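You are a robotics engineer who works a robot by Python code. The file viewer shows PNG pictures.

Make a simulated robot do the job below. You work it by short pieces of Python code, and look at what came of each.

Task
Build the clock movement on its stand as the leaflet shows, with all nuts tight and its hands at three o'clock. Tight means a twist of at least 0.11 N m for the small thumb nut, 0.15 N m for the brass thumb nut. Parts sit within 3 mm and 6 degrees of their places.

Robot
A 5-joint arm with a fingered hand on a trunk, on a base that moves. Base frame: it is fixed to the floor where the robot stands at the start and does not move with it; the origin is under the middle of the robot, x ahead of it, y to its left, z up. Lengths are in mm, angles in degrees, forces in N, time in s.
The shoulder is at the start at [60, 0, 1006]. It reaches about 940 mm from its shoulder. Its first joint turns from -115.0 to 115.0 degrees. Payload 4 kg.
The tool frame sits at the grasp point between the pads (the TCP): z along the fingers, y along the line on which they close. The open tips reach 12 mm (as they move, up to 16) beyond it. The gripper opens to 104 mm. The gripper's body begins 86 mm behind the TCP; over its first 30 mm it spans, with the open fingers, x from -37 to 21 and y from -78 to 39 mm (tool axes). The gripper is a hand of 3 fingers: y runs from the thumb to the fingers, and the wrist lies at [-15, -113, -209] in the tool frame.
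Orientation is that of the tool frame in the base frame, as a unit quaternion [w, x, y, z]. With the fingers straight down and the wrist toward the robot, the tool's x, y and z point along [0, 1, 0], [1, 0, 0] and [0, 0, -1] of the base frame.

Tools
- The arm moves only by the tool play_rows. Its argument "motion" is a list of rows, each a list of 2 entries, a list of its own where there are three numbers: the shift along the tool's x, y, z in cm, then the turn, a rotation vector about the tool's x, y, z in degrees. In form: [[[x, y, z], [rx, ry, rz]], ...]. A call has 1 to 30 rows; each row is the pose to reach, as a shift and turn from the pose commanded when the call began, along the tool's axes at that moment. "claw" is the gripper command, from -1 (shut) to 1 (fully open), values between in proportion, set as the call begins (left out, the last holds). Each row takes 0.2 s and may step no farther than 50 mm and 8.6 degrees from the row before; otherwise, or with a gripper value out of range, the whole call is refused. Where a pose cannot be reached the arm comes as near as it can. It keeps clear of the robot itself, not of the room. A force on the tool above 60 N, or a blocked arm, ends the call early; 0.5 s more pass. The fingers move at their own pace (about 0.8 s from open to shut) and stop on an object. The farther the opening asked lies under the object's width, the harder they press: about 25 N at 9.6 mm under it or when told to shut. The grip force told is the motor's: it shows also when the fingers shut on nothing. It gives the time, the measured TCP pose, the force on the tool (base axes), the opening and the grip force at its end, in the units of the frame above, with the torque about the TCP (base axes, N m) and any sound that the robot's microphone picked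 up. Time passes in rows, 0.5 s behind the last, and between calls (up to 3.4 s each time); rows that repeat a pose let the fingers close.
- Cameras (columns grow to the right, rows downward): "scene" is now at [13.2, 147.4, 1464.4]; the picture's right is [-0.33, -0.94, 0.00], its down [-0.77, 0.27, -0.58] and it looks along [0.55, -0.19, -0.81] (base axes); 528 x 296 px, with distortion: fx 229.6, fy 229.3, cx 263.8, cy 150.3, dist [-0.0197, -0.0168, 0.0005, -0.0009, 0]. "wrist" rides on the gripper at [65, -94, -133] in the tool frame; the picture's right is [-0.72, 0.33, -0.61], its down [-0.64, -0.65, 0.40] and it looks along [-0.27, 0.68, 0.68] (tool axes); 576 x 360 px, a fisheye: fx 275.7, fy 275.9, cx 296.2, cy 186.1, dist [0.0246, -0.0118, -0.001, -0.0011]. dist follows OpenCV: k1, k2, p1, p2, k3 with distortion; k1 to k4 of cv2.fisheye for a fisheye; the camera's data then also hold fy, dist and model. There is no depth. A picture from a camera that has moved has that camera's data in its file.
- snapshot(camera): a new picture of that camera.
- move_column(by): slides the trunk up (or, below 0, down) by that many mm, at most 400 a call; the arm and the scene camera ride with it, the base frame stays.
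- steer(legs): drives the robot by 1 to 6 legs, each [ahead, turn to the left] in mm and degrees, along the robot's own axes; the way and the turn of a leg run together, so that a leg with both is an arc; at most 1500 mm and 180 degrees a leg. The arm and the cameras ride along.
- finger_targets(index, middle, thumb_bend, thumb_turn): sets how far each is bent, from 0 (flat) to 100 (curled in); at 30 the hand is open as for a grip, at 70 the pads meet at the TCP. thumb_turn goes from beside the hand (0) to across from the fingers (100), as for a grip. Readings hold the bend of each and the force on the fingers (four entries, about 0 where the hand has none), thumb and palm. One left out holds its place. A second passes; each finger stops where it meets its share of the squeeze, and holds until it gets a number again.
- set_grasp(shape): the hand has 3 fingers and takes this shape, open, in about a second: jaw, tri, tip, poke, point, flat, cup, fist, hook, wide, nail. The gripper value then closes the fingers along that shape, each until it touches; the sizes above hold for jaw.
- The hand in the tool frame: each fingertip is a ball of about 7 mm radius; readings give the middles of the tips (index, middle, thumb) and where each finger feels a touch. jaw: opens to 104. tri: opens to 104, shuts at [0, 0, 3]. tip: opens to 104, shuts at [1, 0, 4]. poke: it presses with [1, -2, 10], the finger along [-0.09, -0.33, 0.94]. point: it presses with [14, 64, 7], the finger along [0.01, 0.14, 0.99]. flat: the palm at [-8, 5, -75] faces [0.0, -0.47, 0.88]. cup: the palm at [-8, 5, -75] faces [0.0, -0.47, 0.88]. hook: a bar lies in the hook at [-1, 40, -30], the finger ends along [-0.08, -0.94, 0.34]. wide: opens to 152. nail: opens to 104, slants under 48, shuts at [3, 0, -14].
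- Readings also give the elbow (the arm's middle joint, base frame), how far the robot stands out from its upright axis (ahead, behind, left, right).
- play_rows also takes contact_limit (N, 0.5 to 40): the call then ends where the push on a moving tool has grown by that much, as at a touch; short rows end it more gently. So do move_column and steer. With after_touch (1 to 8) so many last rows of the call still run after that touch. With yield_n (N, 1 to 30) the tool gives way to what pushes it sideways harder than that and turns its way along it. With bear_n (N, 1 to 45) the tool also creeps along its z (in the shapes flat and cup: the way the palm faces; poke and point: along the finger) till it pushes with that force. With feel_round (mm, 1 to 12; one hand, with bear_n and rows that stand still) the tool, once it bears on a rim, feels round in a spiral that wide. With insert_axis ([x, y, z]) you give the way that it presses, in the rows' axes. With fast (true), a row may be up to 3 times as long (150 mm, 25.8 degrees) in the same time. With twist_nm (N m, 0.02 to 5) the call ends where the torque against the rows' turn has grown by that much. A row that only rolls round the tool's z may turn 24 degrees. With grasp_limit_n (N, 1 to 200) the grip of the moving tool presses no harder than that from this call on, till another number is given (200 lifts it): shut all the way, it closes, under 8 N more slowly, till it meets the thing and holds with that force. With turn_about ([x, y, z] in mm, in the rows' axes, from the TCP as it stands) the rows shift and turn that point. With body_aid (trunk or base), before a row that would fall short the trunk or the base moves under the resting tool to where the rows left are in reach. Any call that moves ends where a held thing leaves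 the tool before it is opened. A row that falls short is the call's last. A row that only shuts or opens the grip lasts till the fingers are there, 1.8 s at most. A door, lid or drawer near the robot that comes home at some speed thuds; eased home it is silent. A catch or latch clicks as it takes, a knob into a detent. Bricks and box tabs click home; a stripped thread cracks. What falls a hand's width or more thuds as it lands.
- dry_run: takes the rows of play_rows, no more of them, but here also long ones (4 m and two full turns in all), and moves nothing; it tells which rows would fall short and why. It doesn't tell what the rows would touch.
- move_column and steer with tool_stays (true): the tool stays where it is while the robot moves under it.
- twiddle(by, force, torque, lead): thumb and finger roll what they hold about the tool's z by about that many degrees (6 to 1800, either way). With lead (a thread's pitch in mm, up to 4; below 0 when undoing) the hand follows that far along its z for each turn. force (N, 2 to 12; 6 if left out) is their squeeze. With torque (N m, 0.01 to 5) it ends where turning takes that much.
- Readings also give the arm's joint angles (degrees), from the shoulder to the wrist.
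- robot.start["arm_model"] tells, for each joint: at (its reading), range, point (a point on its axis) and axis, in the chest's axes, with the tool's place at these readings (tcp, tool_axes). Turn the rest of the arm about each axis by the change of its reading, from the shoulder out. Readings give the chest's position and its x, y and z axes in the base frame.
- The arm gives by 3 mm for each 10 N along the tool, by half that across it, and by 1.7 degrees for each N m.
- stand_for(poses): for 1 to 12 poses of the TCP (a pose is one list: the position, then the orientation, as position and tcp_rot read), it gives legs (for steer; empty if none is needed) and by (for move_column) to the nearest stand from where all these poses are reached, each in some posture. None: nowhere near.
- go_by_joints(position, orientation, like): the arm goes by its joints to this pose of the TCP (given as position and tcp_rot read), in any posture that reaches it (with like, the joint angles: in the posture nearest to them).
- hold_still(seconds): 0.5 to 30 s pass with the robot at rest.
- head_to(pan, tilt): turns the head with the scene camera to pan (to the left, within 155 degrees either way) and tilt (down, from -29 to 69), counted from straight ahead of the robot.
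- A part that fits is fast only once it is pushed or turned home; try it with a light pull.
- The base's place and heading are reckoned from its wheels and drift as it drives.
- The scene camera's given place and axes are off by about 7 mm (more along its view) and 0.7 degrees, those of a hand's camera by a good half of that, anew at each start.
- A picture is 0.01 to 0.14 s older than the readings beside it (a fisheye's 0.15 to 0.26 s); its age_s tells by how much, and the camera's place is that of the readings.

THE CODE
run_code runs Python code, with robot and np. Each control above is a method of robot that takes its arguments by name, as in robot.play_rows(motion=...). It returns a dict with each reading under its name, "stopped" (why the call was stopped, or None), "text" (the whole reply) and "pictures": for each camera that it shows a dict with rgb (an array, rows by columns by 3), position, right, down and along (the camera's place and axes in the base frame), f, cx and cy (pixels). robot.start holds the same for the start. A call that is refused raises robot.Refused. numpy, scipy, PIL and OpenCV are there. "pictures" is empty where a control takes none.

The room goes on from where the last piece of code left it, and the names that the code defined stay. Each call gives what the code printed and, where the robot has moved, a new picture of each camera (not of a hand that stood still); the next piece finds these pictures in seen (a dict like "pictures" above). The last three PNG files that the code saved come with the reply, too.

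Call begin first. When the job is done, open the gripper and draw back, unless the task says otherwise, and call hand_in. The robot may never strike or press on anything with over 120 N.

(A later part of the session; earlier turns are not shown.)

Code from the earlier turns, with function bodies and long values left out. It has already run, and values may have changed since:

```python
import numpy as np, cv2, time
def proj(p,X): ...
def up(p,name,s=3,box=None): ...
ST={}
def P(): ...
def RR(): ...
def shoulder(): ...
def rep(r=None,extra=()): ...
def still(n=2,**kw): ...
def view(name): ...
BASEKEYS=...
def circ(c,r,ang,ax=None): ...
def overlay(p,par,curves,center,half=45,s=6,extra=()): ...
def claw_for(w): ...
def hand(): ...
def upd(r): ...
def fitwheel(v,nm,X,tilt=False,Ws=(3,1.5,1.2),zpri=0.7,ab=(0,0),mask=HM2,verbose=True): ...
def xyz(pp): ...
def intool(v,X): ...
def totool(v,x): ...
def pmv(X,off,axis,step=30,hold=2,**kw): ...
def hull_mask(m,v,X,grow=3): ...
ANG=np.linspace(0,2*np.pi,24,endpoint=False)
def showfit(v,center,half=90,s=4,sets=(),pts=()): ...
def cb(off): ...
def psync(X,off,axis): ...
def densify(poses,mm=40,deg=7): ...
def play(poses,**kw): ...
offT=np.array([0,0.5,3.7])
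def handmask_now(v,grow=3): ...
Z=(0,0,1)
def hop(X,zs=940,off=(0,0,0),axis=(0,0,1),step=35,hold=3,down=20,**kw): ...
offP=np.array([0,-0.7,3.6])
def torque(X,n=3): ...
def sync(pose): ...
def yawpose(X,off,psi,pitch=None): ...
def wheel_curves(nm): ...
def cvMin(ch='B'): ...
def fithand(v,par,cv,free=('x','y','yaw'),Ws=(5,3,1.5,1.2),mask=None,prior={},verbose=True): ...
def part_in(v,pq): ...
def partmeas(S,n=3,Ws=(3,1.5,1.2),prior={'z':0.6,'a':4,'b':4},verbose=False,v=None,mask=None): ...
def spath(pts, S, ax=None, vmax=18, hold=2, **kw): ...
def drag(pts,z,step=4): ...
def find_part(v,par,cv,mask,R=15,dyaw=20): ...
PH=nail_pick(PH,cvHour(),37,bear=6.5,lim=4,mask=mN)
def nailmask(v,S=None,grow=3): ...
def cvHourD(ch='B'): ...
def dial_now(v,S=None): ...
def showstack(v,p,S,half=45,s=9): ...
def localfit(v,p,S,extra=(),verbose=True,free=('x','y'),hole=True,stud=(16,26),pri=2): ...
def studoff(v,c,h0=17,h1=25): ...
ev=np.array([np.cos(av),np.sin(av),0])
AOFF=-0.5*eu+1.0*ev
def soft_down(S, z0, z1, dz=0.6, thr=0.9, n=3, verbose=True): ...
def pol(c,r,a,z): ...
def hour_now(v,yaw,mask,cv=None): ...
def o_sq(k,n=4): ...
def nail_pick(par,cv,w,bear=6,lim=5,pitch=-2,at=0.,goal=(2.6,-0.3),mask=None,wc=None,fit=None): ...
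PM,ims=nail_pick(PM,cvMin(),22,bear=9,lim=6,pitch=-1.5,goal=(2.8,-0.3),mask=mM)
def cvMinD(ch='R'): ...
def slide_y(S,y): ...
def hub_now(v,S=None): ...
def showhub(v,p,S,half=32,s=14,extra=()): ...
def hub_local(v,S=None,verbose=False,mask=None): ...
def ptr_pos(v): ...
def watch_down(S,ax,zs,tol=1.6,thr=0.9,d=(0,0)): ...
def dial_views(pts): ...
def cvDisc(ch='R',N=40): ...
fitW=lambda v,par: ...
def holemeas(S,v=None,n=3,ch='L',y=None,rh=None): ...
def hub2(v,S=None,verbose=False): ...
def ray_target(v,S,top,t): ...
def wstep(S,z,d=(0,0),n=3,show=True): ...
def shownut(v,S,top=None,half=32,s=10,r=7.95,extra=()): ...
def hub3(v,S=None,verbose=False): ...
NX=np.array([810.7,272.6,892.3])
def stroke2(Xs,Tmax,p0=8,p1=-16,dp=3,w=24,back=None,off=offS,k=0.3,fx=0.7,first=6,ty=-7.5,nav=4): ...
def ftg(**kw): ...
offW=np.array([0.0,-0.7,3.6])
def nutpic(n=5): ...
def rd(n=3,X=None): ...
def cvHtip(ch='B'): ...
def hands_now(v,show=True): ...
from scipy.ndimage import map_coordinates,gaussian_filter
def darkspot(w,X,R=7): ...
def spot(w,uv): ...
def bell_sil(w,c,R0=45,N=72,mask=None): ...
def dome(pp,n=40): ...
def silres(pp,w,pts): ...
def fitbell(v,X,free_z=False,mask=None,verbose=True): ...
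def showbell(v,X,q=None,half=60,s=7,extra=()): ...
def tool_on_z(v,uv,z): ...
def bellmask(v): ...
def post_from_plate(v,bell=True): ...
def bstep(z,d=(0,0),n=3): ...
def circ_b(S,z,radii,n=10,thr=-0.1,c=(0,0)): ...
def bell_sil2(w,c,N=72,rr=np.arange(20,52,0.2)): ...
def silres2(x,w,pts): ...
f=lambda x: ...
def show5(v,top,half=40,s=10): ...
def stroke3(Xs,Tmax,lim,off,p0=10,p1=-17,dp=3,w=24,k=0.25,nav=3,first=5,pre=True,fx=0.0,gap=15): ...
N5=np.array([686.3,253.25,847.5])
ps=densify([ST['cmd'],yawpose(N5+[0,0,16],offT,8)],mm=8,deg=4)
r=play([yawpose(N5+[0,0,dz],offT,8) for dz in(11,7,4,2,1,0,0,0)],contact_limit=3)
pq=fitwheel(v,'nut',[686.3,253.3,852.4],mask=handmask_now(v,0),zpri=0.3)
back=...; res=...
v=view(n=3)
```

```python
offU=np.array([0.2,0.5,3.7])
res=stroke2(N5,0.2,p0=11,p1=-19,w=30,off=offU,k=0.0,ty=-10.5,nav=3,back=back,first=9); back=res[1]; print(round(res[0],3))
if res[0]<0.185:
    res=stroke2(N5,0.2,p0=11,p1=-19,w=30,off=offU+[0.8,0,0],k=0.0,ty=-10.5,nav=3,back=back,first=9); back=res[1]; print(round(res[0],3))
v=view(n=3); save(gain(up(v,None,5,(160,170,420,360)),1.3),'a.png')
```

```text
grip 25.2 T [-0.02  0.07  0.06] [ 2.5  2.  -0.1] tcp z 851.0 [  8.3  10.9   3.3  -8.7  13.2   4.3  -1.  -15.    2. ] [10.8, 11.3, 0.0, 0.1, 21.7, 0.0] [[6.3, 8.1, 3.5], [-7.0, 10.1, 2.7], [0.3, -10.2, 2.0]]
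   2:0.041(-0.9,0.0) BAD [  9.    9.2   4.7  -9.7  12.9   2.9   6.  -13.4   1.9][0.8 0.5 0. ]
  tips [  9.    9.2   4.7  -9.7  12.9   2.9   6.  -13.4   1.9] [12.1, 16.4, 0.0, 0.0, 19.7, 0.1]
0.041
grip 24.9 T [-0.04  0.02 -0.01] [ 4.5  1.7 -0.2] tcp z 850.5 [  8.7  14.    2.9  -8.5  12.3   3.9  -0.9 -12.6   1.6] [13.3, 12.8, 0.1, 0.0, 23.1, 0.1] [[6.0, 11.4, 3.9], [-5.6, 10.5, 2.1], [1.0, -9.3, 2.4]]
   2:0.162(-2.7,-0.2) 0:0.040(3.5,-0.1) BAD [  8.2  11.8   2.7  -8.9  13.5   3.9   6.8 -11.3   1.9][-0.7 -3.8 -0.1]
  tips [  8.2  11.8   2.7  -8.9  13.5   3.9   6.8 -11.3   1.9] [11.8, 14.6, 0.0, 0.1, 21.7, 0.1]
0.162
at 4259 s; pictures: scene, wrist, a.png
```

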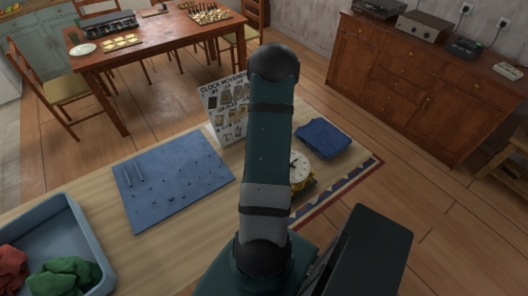

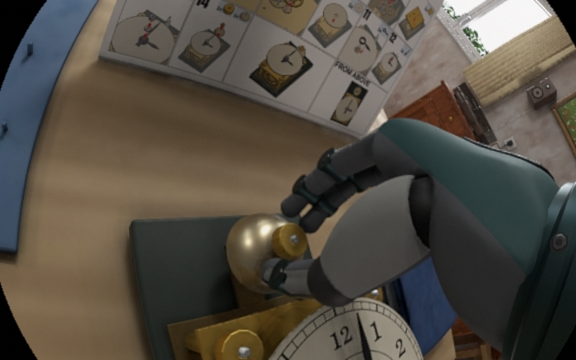

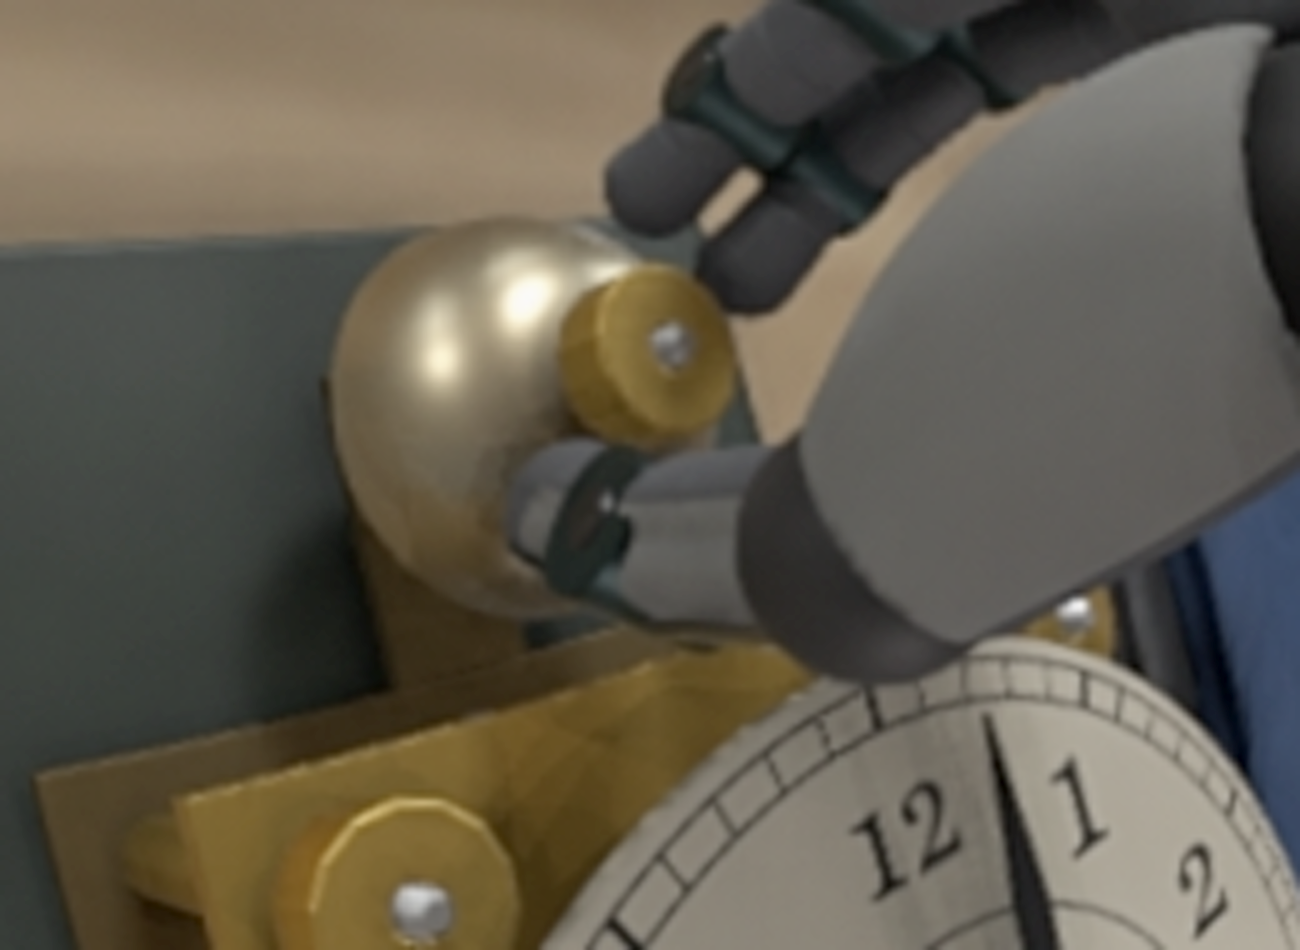

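```python
print([k for k in ST if k not in BASEKEYS])
def facet_view(Xn,off,n=8):
    still(3,claw=claw_for(44)); ps=densify([ST['cmd'],yawpose(Xn+[0,0,3],off,0)],mm=5,deg=5); play(ps+ps[-1:]*3,contact_limit=4); return view(n=n)
def facets(v,c0,r0=11.0):
    pq=fitwheel(v,'nut',c0,mask=handmask_now(v,0),zpri=0.1,verbose=False); c=xyz(pq)
    an=np.radians(np.arange(0,360,1.5)); rr=np.arange(7,14,0.1); X=c[None,None]+np.stack([rr[:,None]*np.cos(an),rr[:,None]*np.sin(an),0*rr[:,None]*an],-1)
    q=proj(v,X.reshape(-1,3)); im=np.stack([map_coordinates(v['rgb'][...,k].astype(float),[q[:,1],q[:,0]],order=3) for k in range(3)],-1).reshape(len(rr),len(an),3)
    return gain(cv2.resize(np.clip(im,0,255).astype(np.uint8),None,fx=6,fy=4,interpolation=cv2.INTER_CUBIC),1.5),c
vf0=facet_view(N5,offT); p0_,c=facets(vf0,[686.3,253.3,852.4]); print(c); save(p0_,'a.png'); save(gain(up(vf0,None,18,(262,218,316,268)),1.5),'b.png')
```

```text
['cmd', 'out of reach, approached as far as the arm can', 'cmd_lost', 'stopped in row 11', 'stopped in row 2', 'stopped in row 21', 'stopped in row 30', 'stopped in row 5', 'stopped in row 10', 'stopped in row 7', 'stopped in row 12', 'stopped in row 6', 'stopped in row 13', 'stopped in row 3', 'stopped in row 1', 'stopped in row 8', 'stopped in row 4', 'fingers rolled', 'strokes', 'stopped in row 15', 'stopped in row 9']
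[686.86 252.7  852.4 ]
at 4262 s; pictures: scene, wrist, a.png, b.png
```

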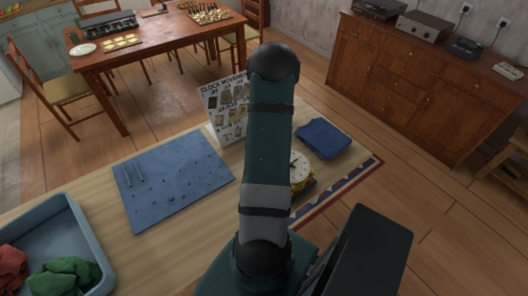

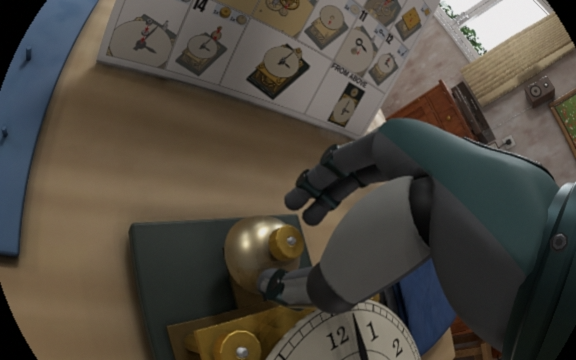

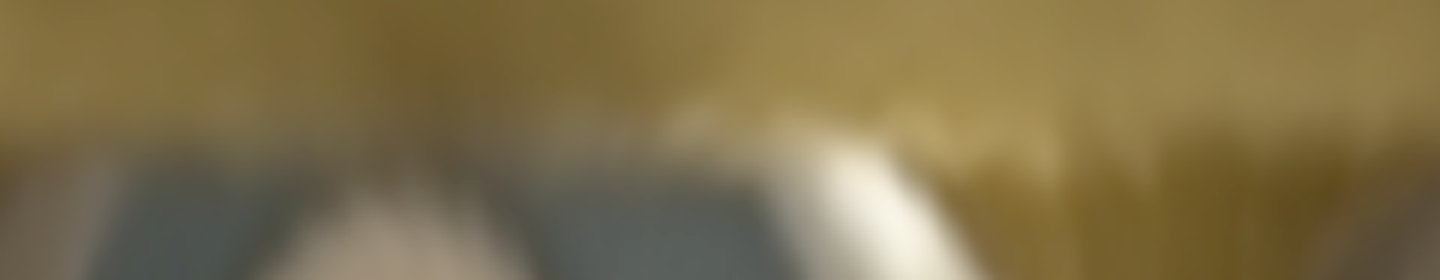

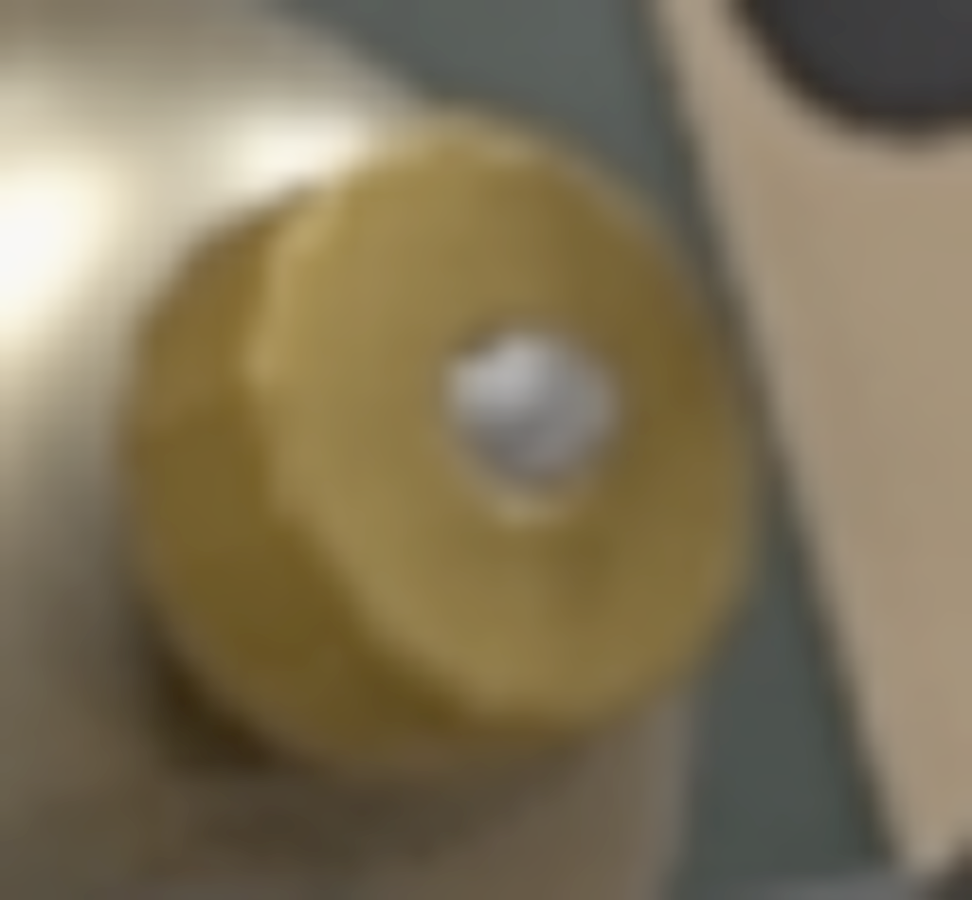

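```python
still(3,claw=claw_for(30))
res=stroke2(N5,0.2,p0=8,p1=-19,w=30,off=np.array([0.6,0.5,3.7]),k=0.15,fx=2.0,ty=-10.5,nav=3,back=0,first=6); print(round(res[0],3))
vf1=facet_view(N5,offT); p1_,c=facets(vf1,[686.3,253.3,852.4]); print(c)
def nutcrop(v,c): 
    u,w=proj(v,c-[0,0,3])[0]; M=np.array([[1/16,0,u-27],[0,1/16,w-25]]); return gain(cv2.warpAffine(v['rgb'],M,(864,800),flags=cv2.INTER_CUBIC|cv2.WARP_INVERSE_MAP),1.6)
_,c0=facets(vf0,[686.3,253.3,852.4])
save(np.vstack([p0_,p1_]),'a.png'); save(np.hstack([nutcrop(vf0,c0),nutcrop(vf1,c)]),'b.png')
```

```text
grip 24.0 T [0.   0.   0.03] [0.9 1.8 0.4] tcp z 851.1 [  9.   11.6   3.9  -8.9  12.    3.3  -1.  -15.1   3.5] [10.4, 8.4, 0.1, 0.1, 16.5, 0.0] [[6.2, 9.1, 4.3], [-4.7, 9.1, 4.2], [0.8, -10.8, 1.7]]
   2:0.113(-2.6,0.1) -1:0.109(2.6,0.5) BAD [ 10.2  10.5   4.1  -9.1  10.3   2.9   8.1 -12.5   1.9][-2.  -1.8  0.4]
  tips [ 10.2  10.5   4.1  -9.1  10.3   2.9   8.1 -12.5   1.9] [14.9, 16.1, 0.1, 0.0, 21.6, 0.0]
0.113
[686.54 252.39 852.4 ]
at 4276 s; pictures: scene, wrist, a.png, b.png
```

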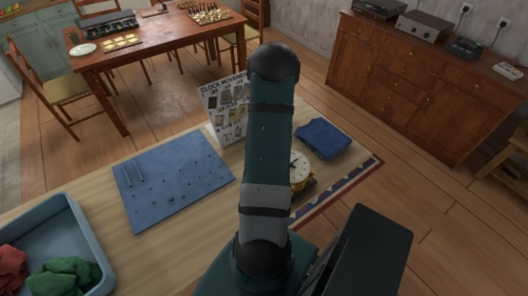

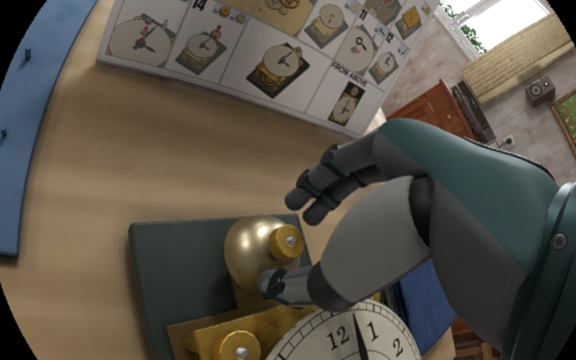

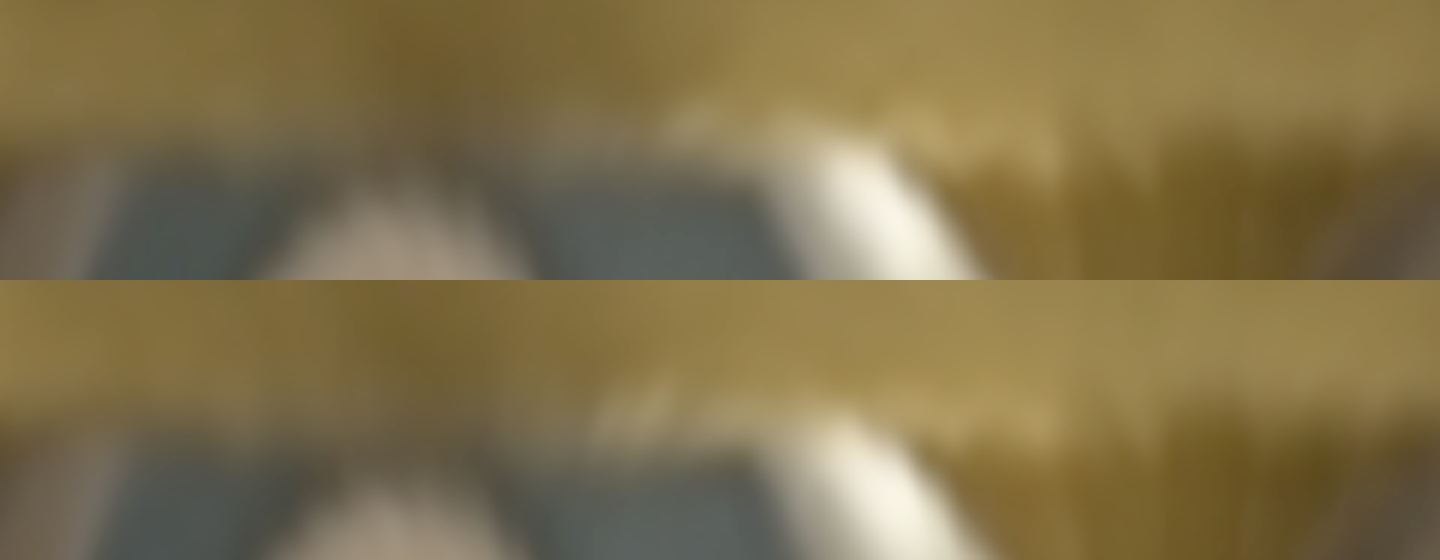

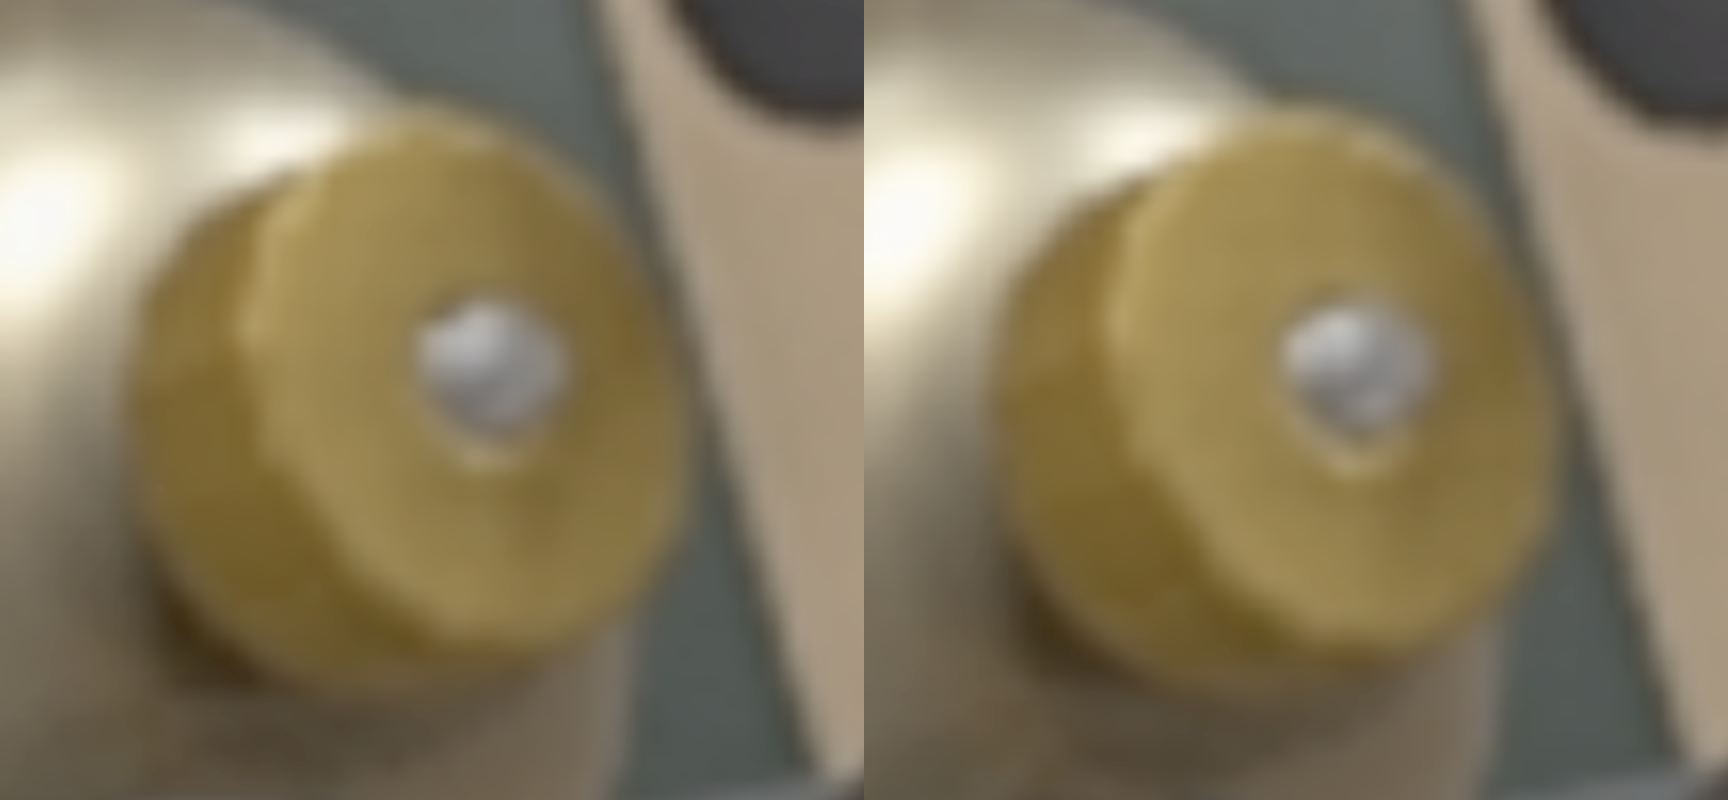

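```python
r=play([yawpose(N5+[0,0,dz],offT,0) for dz in(6,12,20,28,32,32)],contact_limit=4); print(r['stopped'])
upd(robot.set_grasp(shape='tip')); still(7,claw=claw_for(31),grasp_limit_n=200)
N5=np.array([686.5,252.9,847.2]); offV=np.array([0.6,-0.9,3.4])
psync(N5+[0,0,20],offV,Z); r=pmv(N5+[0,0,1],offV,Z,step=4,hold=3,contact_limit=2.5); print(r['stopped']); hand()
res=stroke3(N5,0.195,18,offV,p0=10,p1=-16,w=31,nav=3,gap=22,k=0.0); print(res)
```

```text
None
None
  w 31.9 gf 0.1 ff [0.1, 0.0, 0.0, 0.0, 0.0, 0.0] tips [[-0.2, 22.1, 4.2], [-8.5, -4.0, -46.6], [-0.4, -23.9, 2.7]] touch None
   Tz 0.014 Ft [-2.7  0.   0.3] ff [16.0, 0.0, 15.7] gf 18.1 tips [-0.3, 13.1, 3.6, -0.9, -15.8, 1.4]
 psi 5   Tz 0.048 Ft [-4.5 -0.4  0.3] ff [15.9, 0.0, 17.3] gf 17.9 tips [1.2, 13.2, 3.8, -0.9, -16.5, 2.1]
 psi 2   Tz 0.085 Ft [-3.3 -0.6  0.2] ff [16.0, 0.0, 16.8] gf 17.8 tips [0.3, 13.0, 3.6, -0.8, -16.0, 2.7]
 psi -1   Tz 0.028 Ft [4.1 1.1 0.1] ff [15.7, 0.0, 14.6] gf 18.3 tips [0.6, 13.2, 3.9, 4.6, -15.4, 2.5]
 psi -4   Tz -0.020 Ft [ 8.2  1.5 -0. ] ff [17.7, 0.0, 17.3] gf 17.8 tips [0.8, 13.1, 4.3, 3.3, -14.7, 1.3]
(np.float64(0.084906), -4)
at 4301 s; pictures: scene, wrist
```

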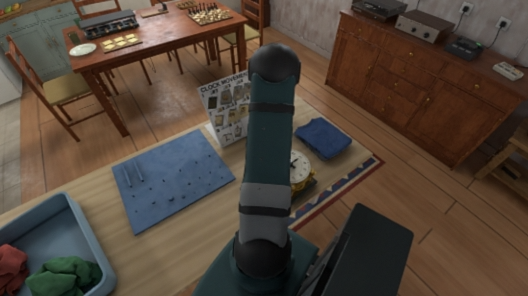

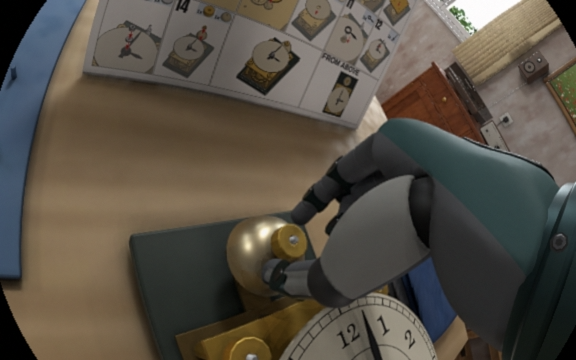

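```python
def centred_stroke(Xs,p0,p1,lim,Tmax,off=offW,w=31,fx=0.0):
    still(3,claw=claw_for(w+3)); ps=densify([ST['cmd'],yawpose(Xs+[0,0,1],off,p0+3)],mm=5,deg=5)+[yawpose(Xs,off,p0)]*4; r=play(ps,contact_limit=4)
    if r['stopped']: rep(); return None
    v=view(n=2); pq=fitwheel(v,'nut',[686.4,253.1,852.4],mask=handmask_now(v,0),zpri=0.2,verbose=False); c=xyz(pq); c[2]=Xs[2]+0.4; e=c-totool(v,off); print('  centring',ST['cmd'][1].T@e)
    X=Xs+np.r_[np.clip(e[:2],-2,2),0]; play([yawpose(X,off,p0)]*3)
    return stroke3(X,Tmax,lim,off,p0=p0,p1=p1,w=w,nav=3,gap=22,k=0.2,pre=False,first=4,fx=fx)
res=centred_stroke(N5+[0,0,0.4],-3,-22,18,0.195,off=np.array([0.2,-0.9,3.4])); print(res)
```

```text
centring [-0.24  0.73  0.15]
   Tz -0.029 Ft [1.7 0.  0.3] ff [16.1, 0.0, 15.8] gf 18.0 tips [0.9, 13.5, 3.9, 0.5, -16.2, 1.5]
 psi -7   Tz 0.020 Ft [ 2.4 -0.9  0.2] ff [16.0, 0.0, 15.4] gf 18.2 tips [0.7, 12.7, 4.6, -0.6, -16.6, 2.1]
 psi -10   Tz 0.038 Ft [-0.2  1.9 -0.1] ff [16.9, 0.0, 13.7] gf 18.4 tips [0.7, 12.7, 4.6, 0.3, -15.6, 2.4]
 psi -13   Tz 0.083 Ft [1.6 1.6 0.3] ff [18.0, 0.0, 14.8] gf 17.7 tips [0.7, 12.7, 4.6, 1.9, -15.7, 2.0]
 psi -16   Tz 0.111 Ft [ 1.3 -0.1 -0.1] ff [16.2, 0.0, 15.5] gf 18.2 tips [0.7, 12.7, 4.6, 1.0, -16.4, 2.0]
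 psi -19   Tz 0.141 Ft [2.4 0.2 0.5] ff [17.5, 0.1, 15.2] gf 18.4 tips [0.7, 12.7, 4.6, 1.0, -16.4, 2.0]
 psi -22   Tz 0.132 Ft [2.  1.8 0.6] ff [18.1, 0.0, 14.5] gf 18.3 tips [0.7, 12.7, 4.6, 0.3, -16.0, 1.9]
(np.float64(0.14112930161826734), -22)
at 4323 s; pictures: scene, wrist
```

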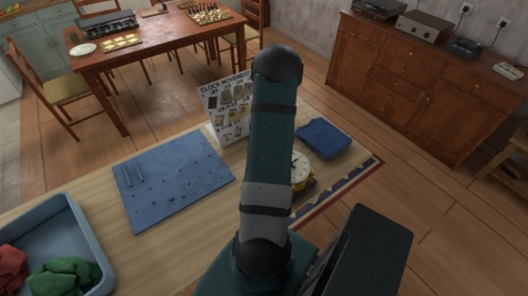

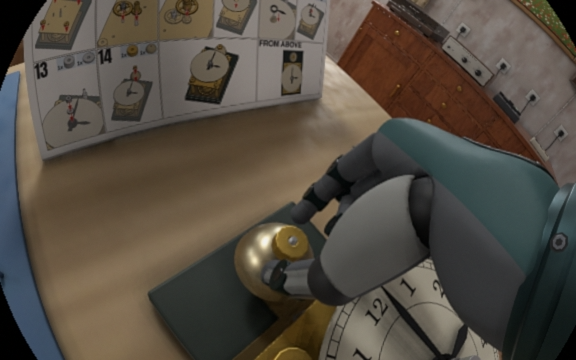

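```python
r=play(densify([ST['cmd'],yawpose(N5+[0,0,2],offV,-10),yawpose(N5+[0,0,2],offV,5)],mm=5,deg=5),contact_limit=4,claw=claw_for(36))
res=centred_stroke(N5+[0,0,0.4],25,0,19,0.195,off=np.array([0.4,-0.9,3.4])); print(res)
```

```text
centring [-0.16 -0.38 -0.03]
   Tz 0.112 Ft [ 3.  -1.8 -1.2] ff [17.7, 0.1, 18.7] gf 19.6 tips [-0.4, 14.2, 2.6, -0.7, -14.7, 4.0]
 psi 21   Tz 0.187 Ft [ 1.4 -2.  -0.5] ff [18.8, 0.0, 19.9] gf 19.1 tips [-0.4, 14.2, 2.6, -0.7, -14.9, 2.8]
 psi 18   Tz 0.204 Ft [ 0.4 -1.3  0. ] ff [18.8, 0.0, 18.6] gf 18.3 tips [-0.4, 14.2, 2.6, -0.7, -14.9, 2.8]
(np.float64(0.20383009723868617), 18)
at 4339 s; pictures: scene, wrist
```

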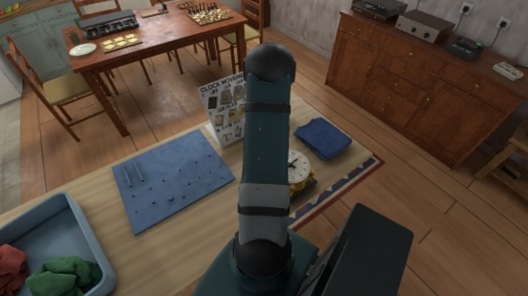

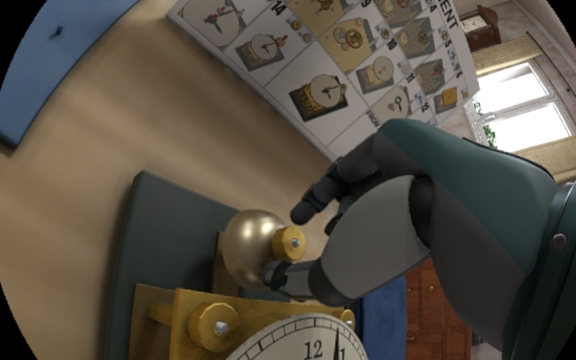

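```python
T,F=torque(N5,6); print('zero',T.round(3),F,ST['finger forces'])
r=play([yawpose(N5+[0,0,dz],offV,18-min(18,max(0,dz-12)/2.5)) for dz in(3,7,12,20,28,36,44,52,60,68,68)],contact_limit=4); print(r['stopped'])
still(3,claw=claw_for(44),grasp_limit_n=200)
r=upd(robot.move_column(by=150)); ST['cmd']=(P(),RR()); print(r['stopped'],P(),shoulder())
psync([720,258,1020],offP,Z); hop(np.r_[NX[:2],937.3],zs=990,off=offW,hold=1); psync(np.r_[NX[:2],937.3],offW,Z); still(3)
v=view(n=4); save(hands_now(v),'a.png')
```

```text
zero [ 0.   -0.01  0.  ] [ 0.1  -0.13  0.1 ] [0.0, 0.0, 0.0, 0.1, 0.0, 0.1]
None
None [ 685.7  254.2 1068.6] [1097.57  -37.77 1298.7 ]
yaw=95.52±0.26 | n 20 med 0.57
yaw=186.12±0.18 z=882.04±0.23 | n 35 med 0.11
dial [810.69 272.66 869.02] 188.53 hour off -3.01 minute off -2.42 dz 13.0
at 4353 s; pictures: scene, wrist, a.png
```

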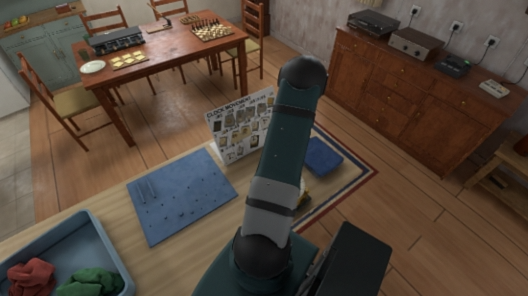

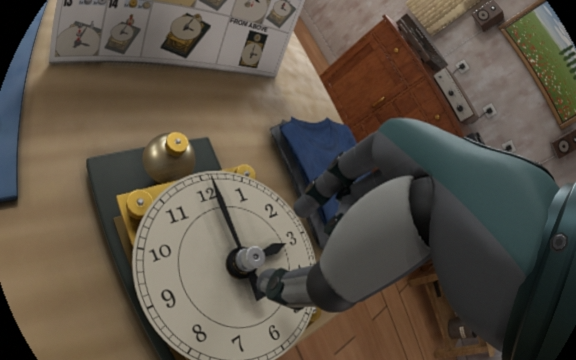

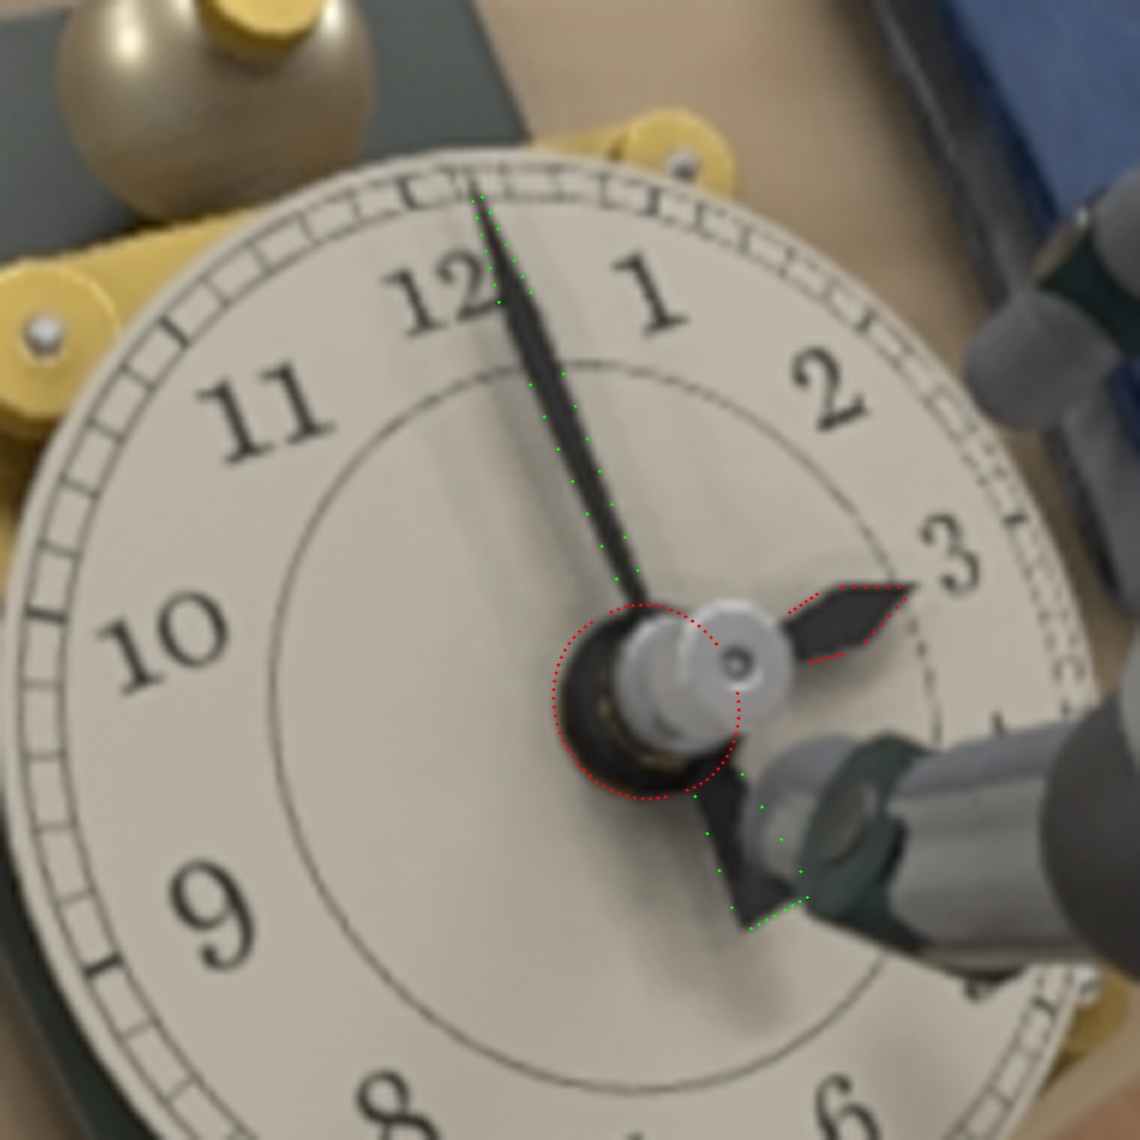

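```python
print(AOFF)
def hands_now(v,hz=7.0):
    p=hub3(v); c=xyz(p); m=handmask_now(v,1); hull_mask(m,v,np.vstack([circ(c+[0,0,14],9,ANG),circ(c+[0,0,28],8,ANG)]),1)
    ph=dict(PH,x=c[0],y=c[1],z=c[2]+hz,a=0,b=0,yaw=p['yaw']-91.5)
    m2=m.copy(); hull_mask(m2,v,np.vstack([circ(c-ev*32+[0,0,12],7,ANG),circ(c+[0,0,12],4,ANG)]),1); hull_mask(m2,v,np.vstack([circ(c+ev*30+[0,0,12],3,ANG),circ(c+[0,0,12],3,ANG)]),1)
    ph=fithand(v,ph,cvHourD()[:1]+cvHtip(),free=('yaw','x','y','z'),mask=m2,Ws=(3,2.5,1.5,1.2),prior={'x':.4,'y':.4,'z':1.0},verbose=False)
    pm=dict(PM,x=c[0],y=c[1],z=c[2]+13.2,a=0,b=0,yaw=p['yaw']-1.5)
    pm=fithand(v,pm,cvMin()[2:],free=('yaw','z'),mask=m,Ws=(3,2.5,1.5,1.2),prior={'z':1.0},verbose=False)
    print('dial',c,round(p['yaw'],2),'hour off',round(ph['yaw']-p['yaw']+90,2),(xyz(ph)-c).round(1),'minute off',round(pm['yaw']-p['yaw'],2),'dz',round(pm['z']-c[2],1))
    return showfit(v,c+ev*12,75,6,[(ph,cvHourD()[:1]+cvHtip(),(255,0,0)),(pm,cvMin()[2:],(0,255,0))],[])
ims=[hands_now(v)]
still(3,claw=claw_for(90)); ey=ST['cmd'][1][:,1].copy(); ex=ST['cmd'][1][:,0].copy()
for d in (-ex*30+ey*15+[0,0,60],-ex*45+ey*45+[0,0,55]):
    pmv(np.r_[NX[:2],868.5]+d,offW,Z,step=12,hold=3); w=view(n=4); ims.append(hands_now(w))
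save(np.hstack(ims[:2]),'a.png'); save(ims[2],'b.png')
```

```text
[-0.91 -0.64  0.  ]
dial [810.69 272.66 869.02] 188.53 hour off -1.78 [ 0.7 -0.2  6.5] minute off -2.42 dz 13.0
dial [811.78 272.88 868.73] 188.49 hour off -1.86 [0.7 0.  6.6] minute off -2.5 dz 12.7
dial [810.81 273.17 868.39] 188.5 hour off -2.02 [0.6 0.2 7. ] minute off -2.54 dz 12.3
at 4357 s; pictures: scene, wrist, a.png, b.png
```

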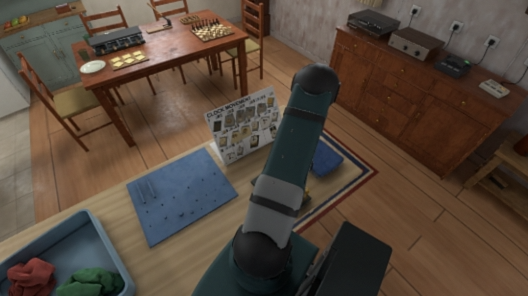

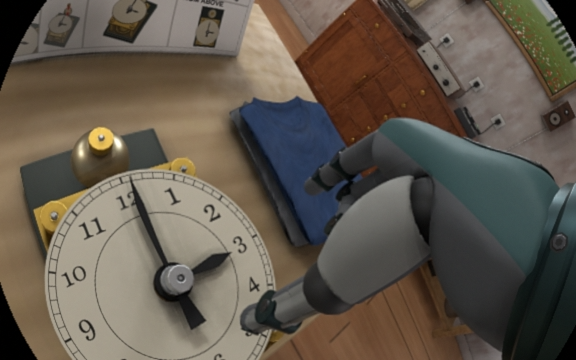

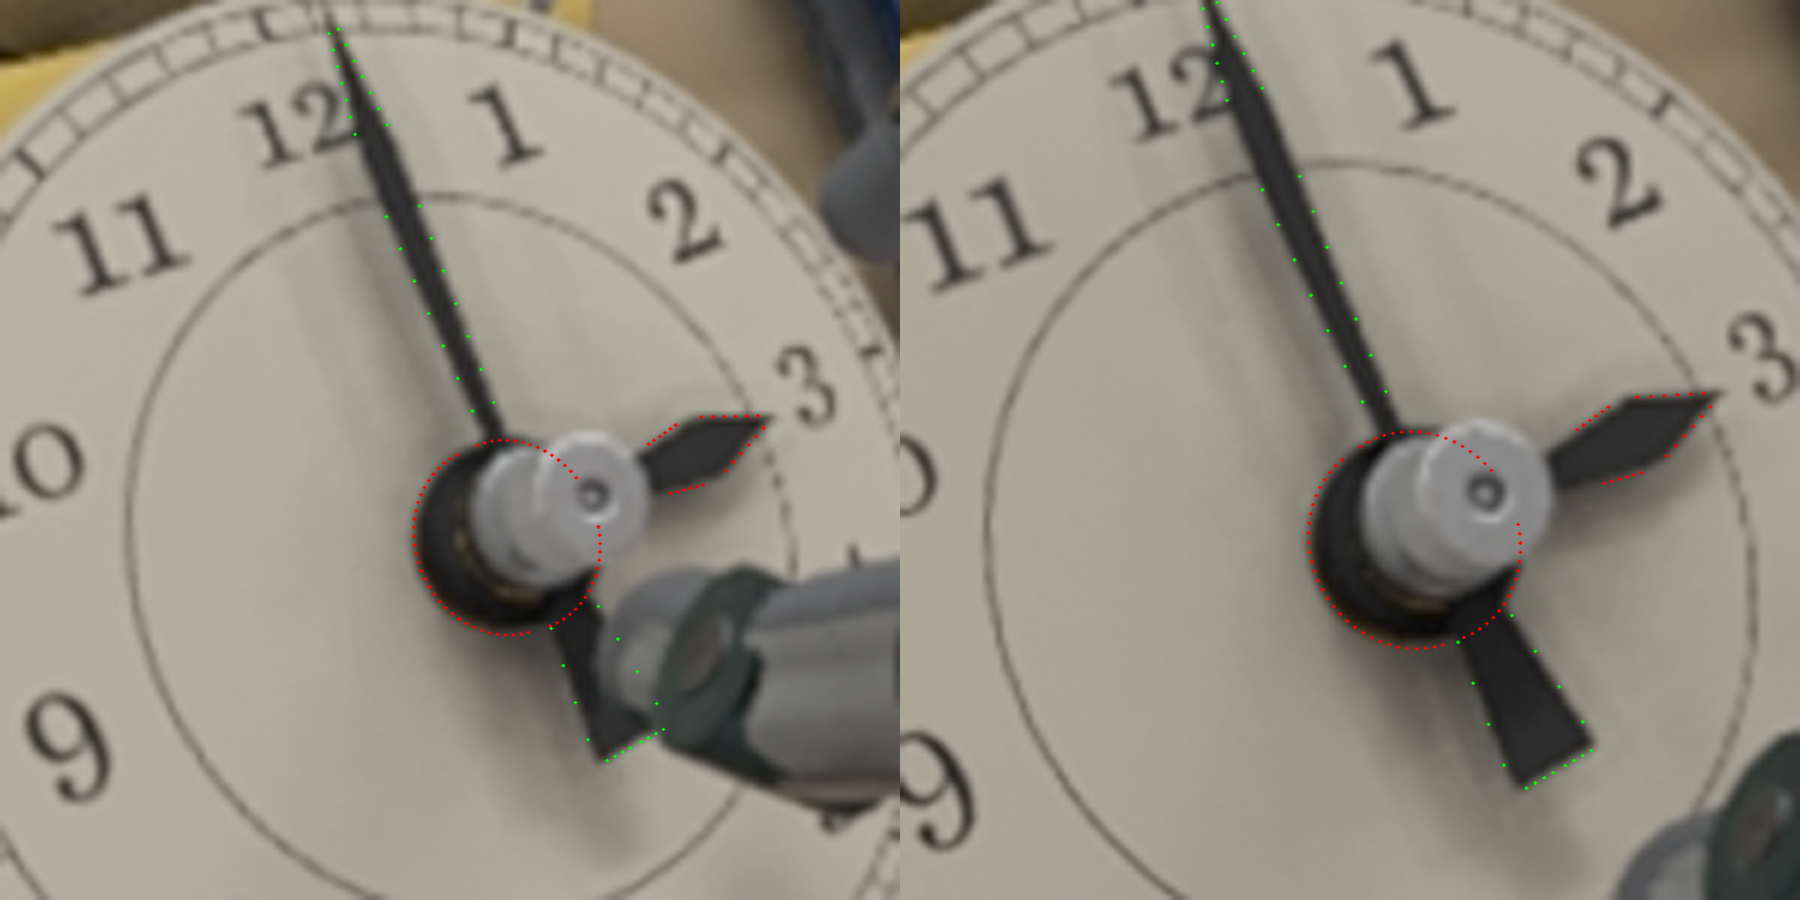

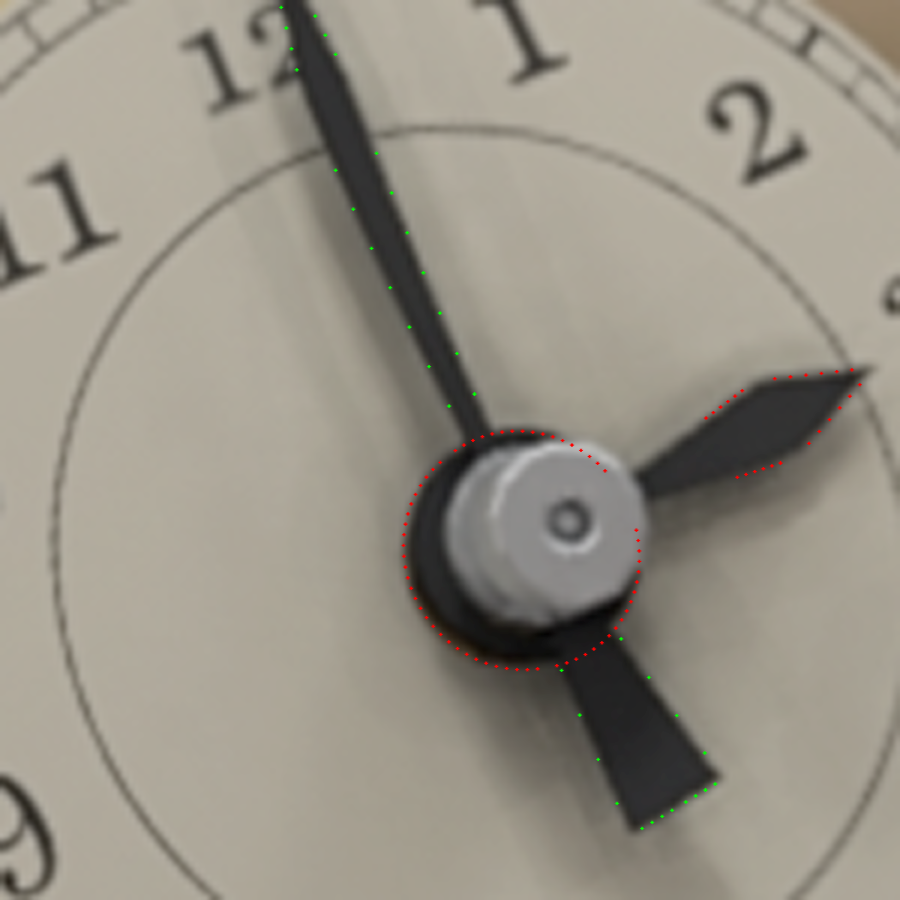

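```python
pmv(cb(offW)+[0,0,50],offW,Z,step=15,hold=0)
hop([640,190,960],zs=975,off=offW,hold=3); v=view(n=5); VL=v
save(gain(up(v,None,6,(40,0,340,230)),1.25),'a.png')
hop([560,-120,980],zs=985,off=offW,hold=3); w=view(n=3); save(gain(up(w,None,3),1.2),'b.png')
sc=robot.snapshot(camera='scene')['pictures']['scene']; save(gain(up(sc,None,6,(110,80,380,260)),1.2),'c.png')
```

```text
at 4364 s; pictures: scene, wrist, a.png, b.png, c.png
```

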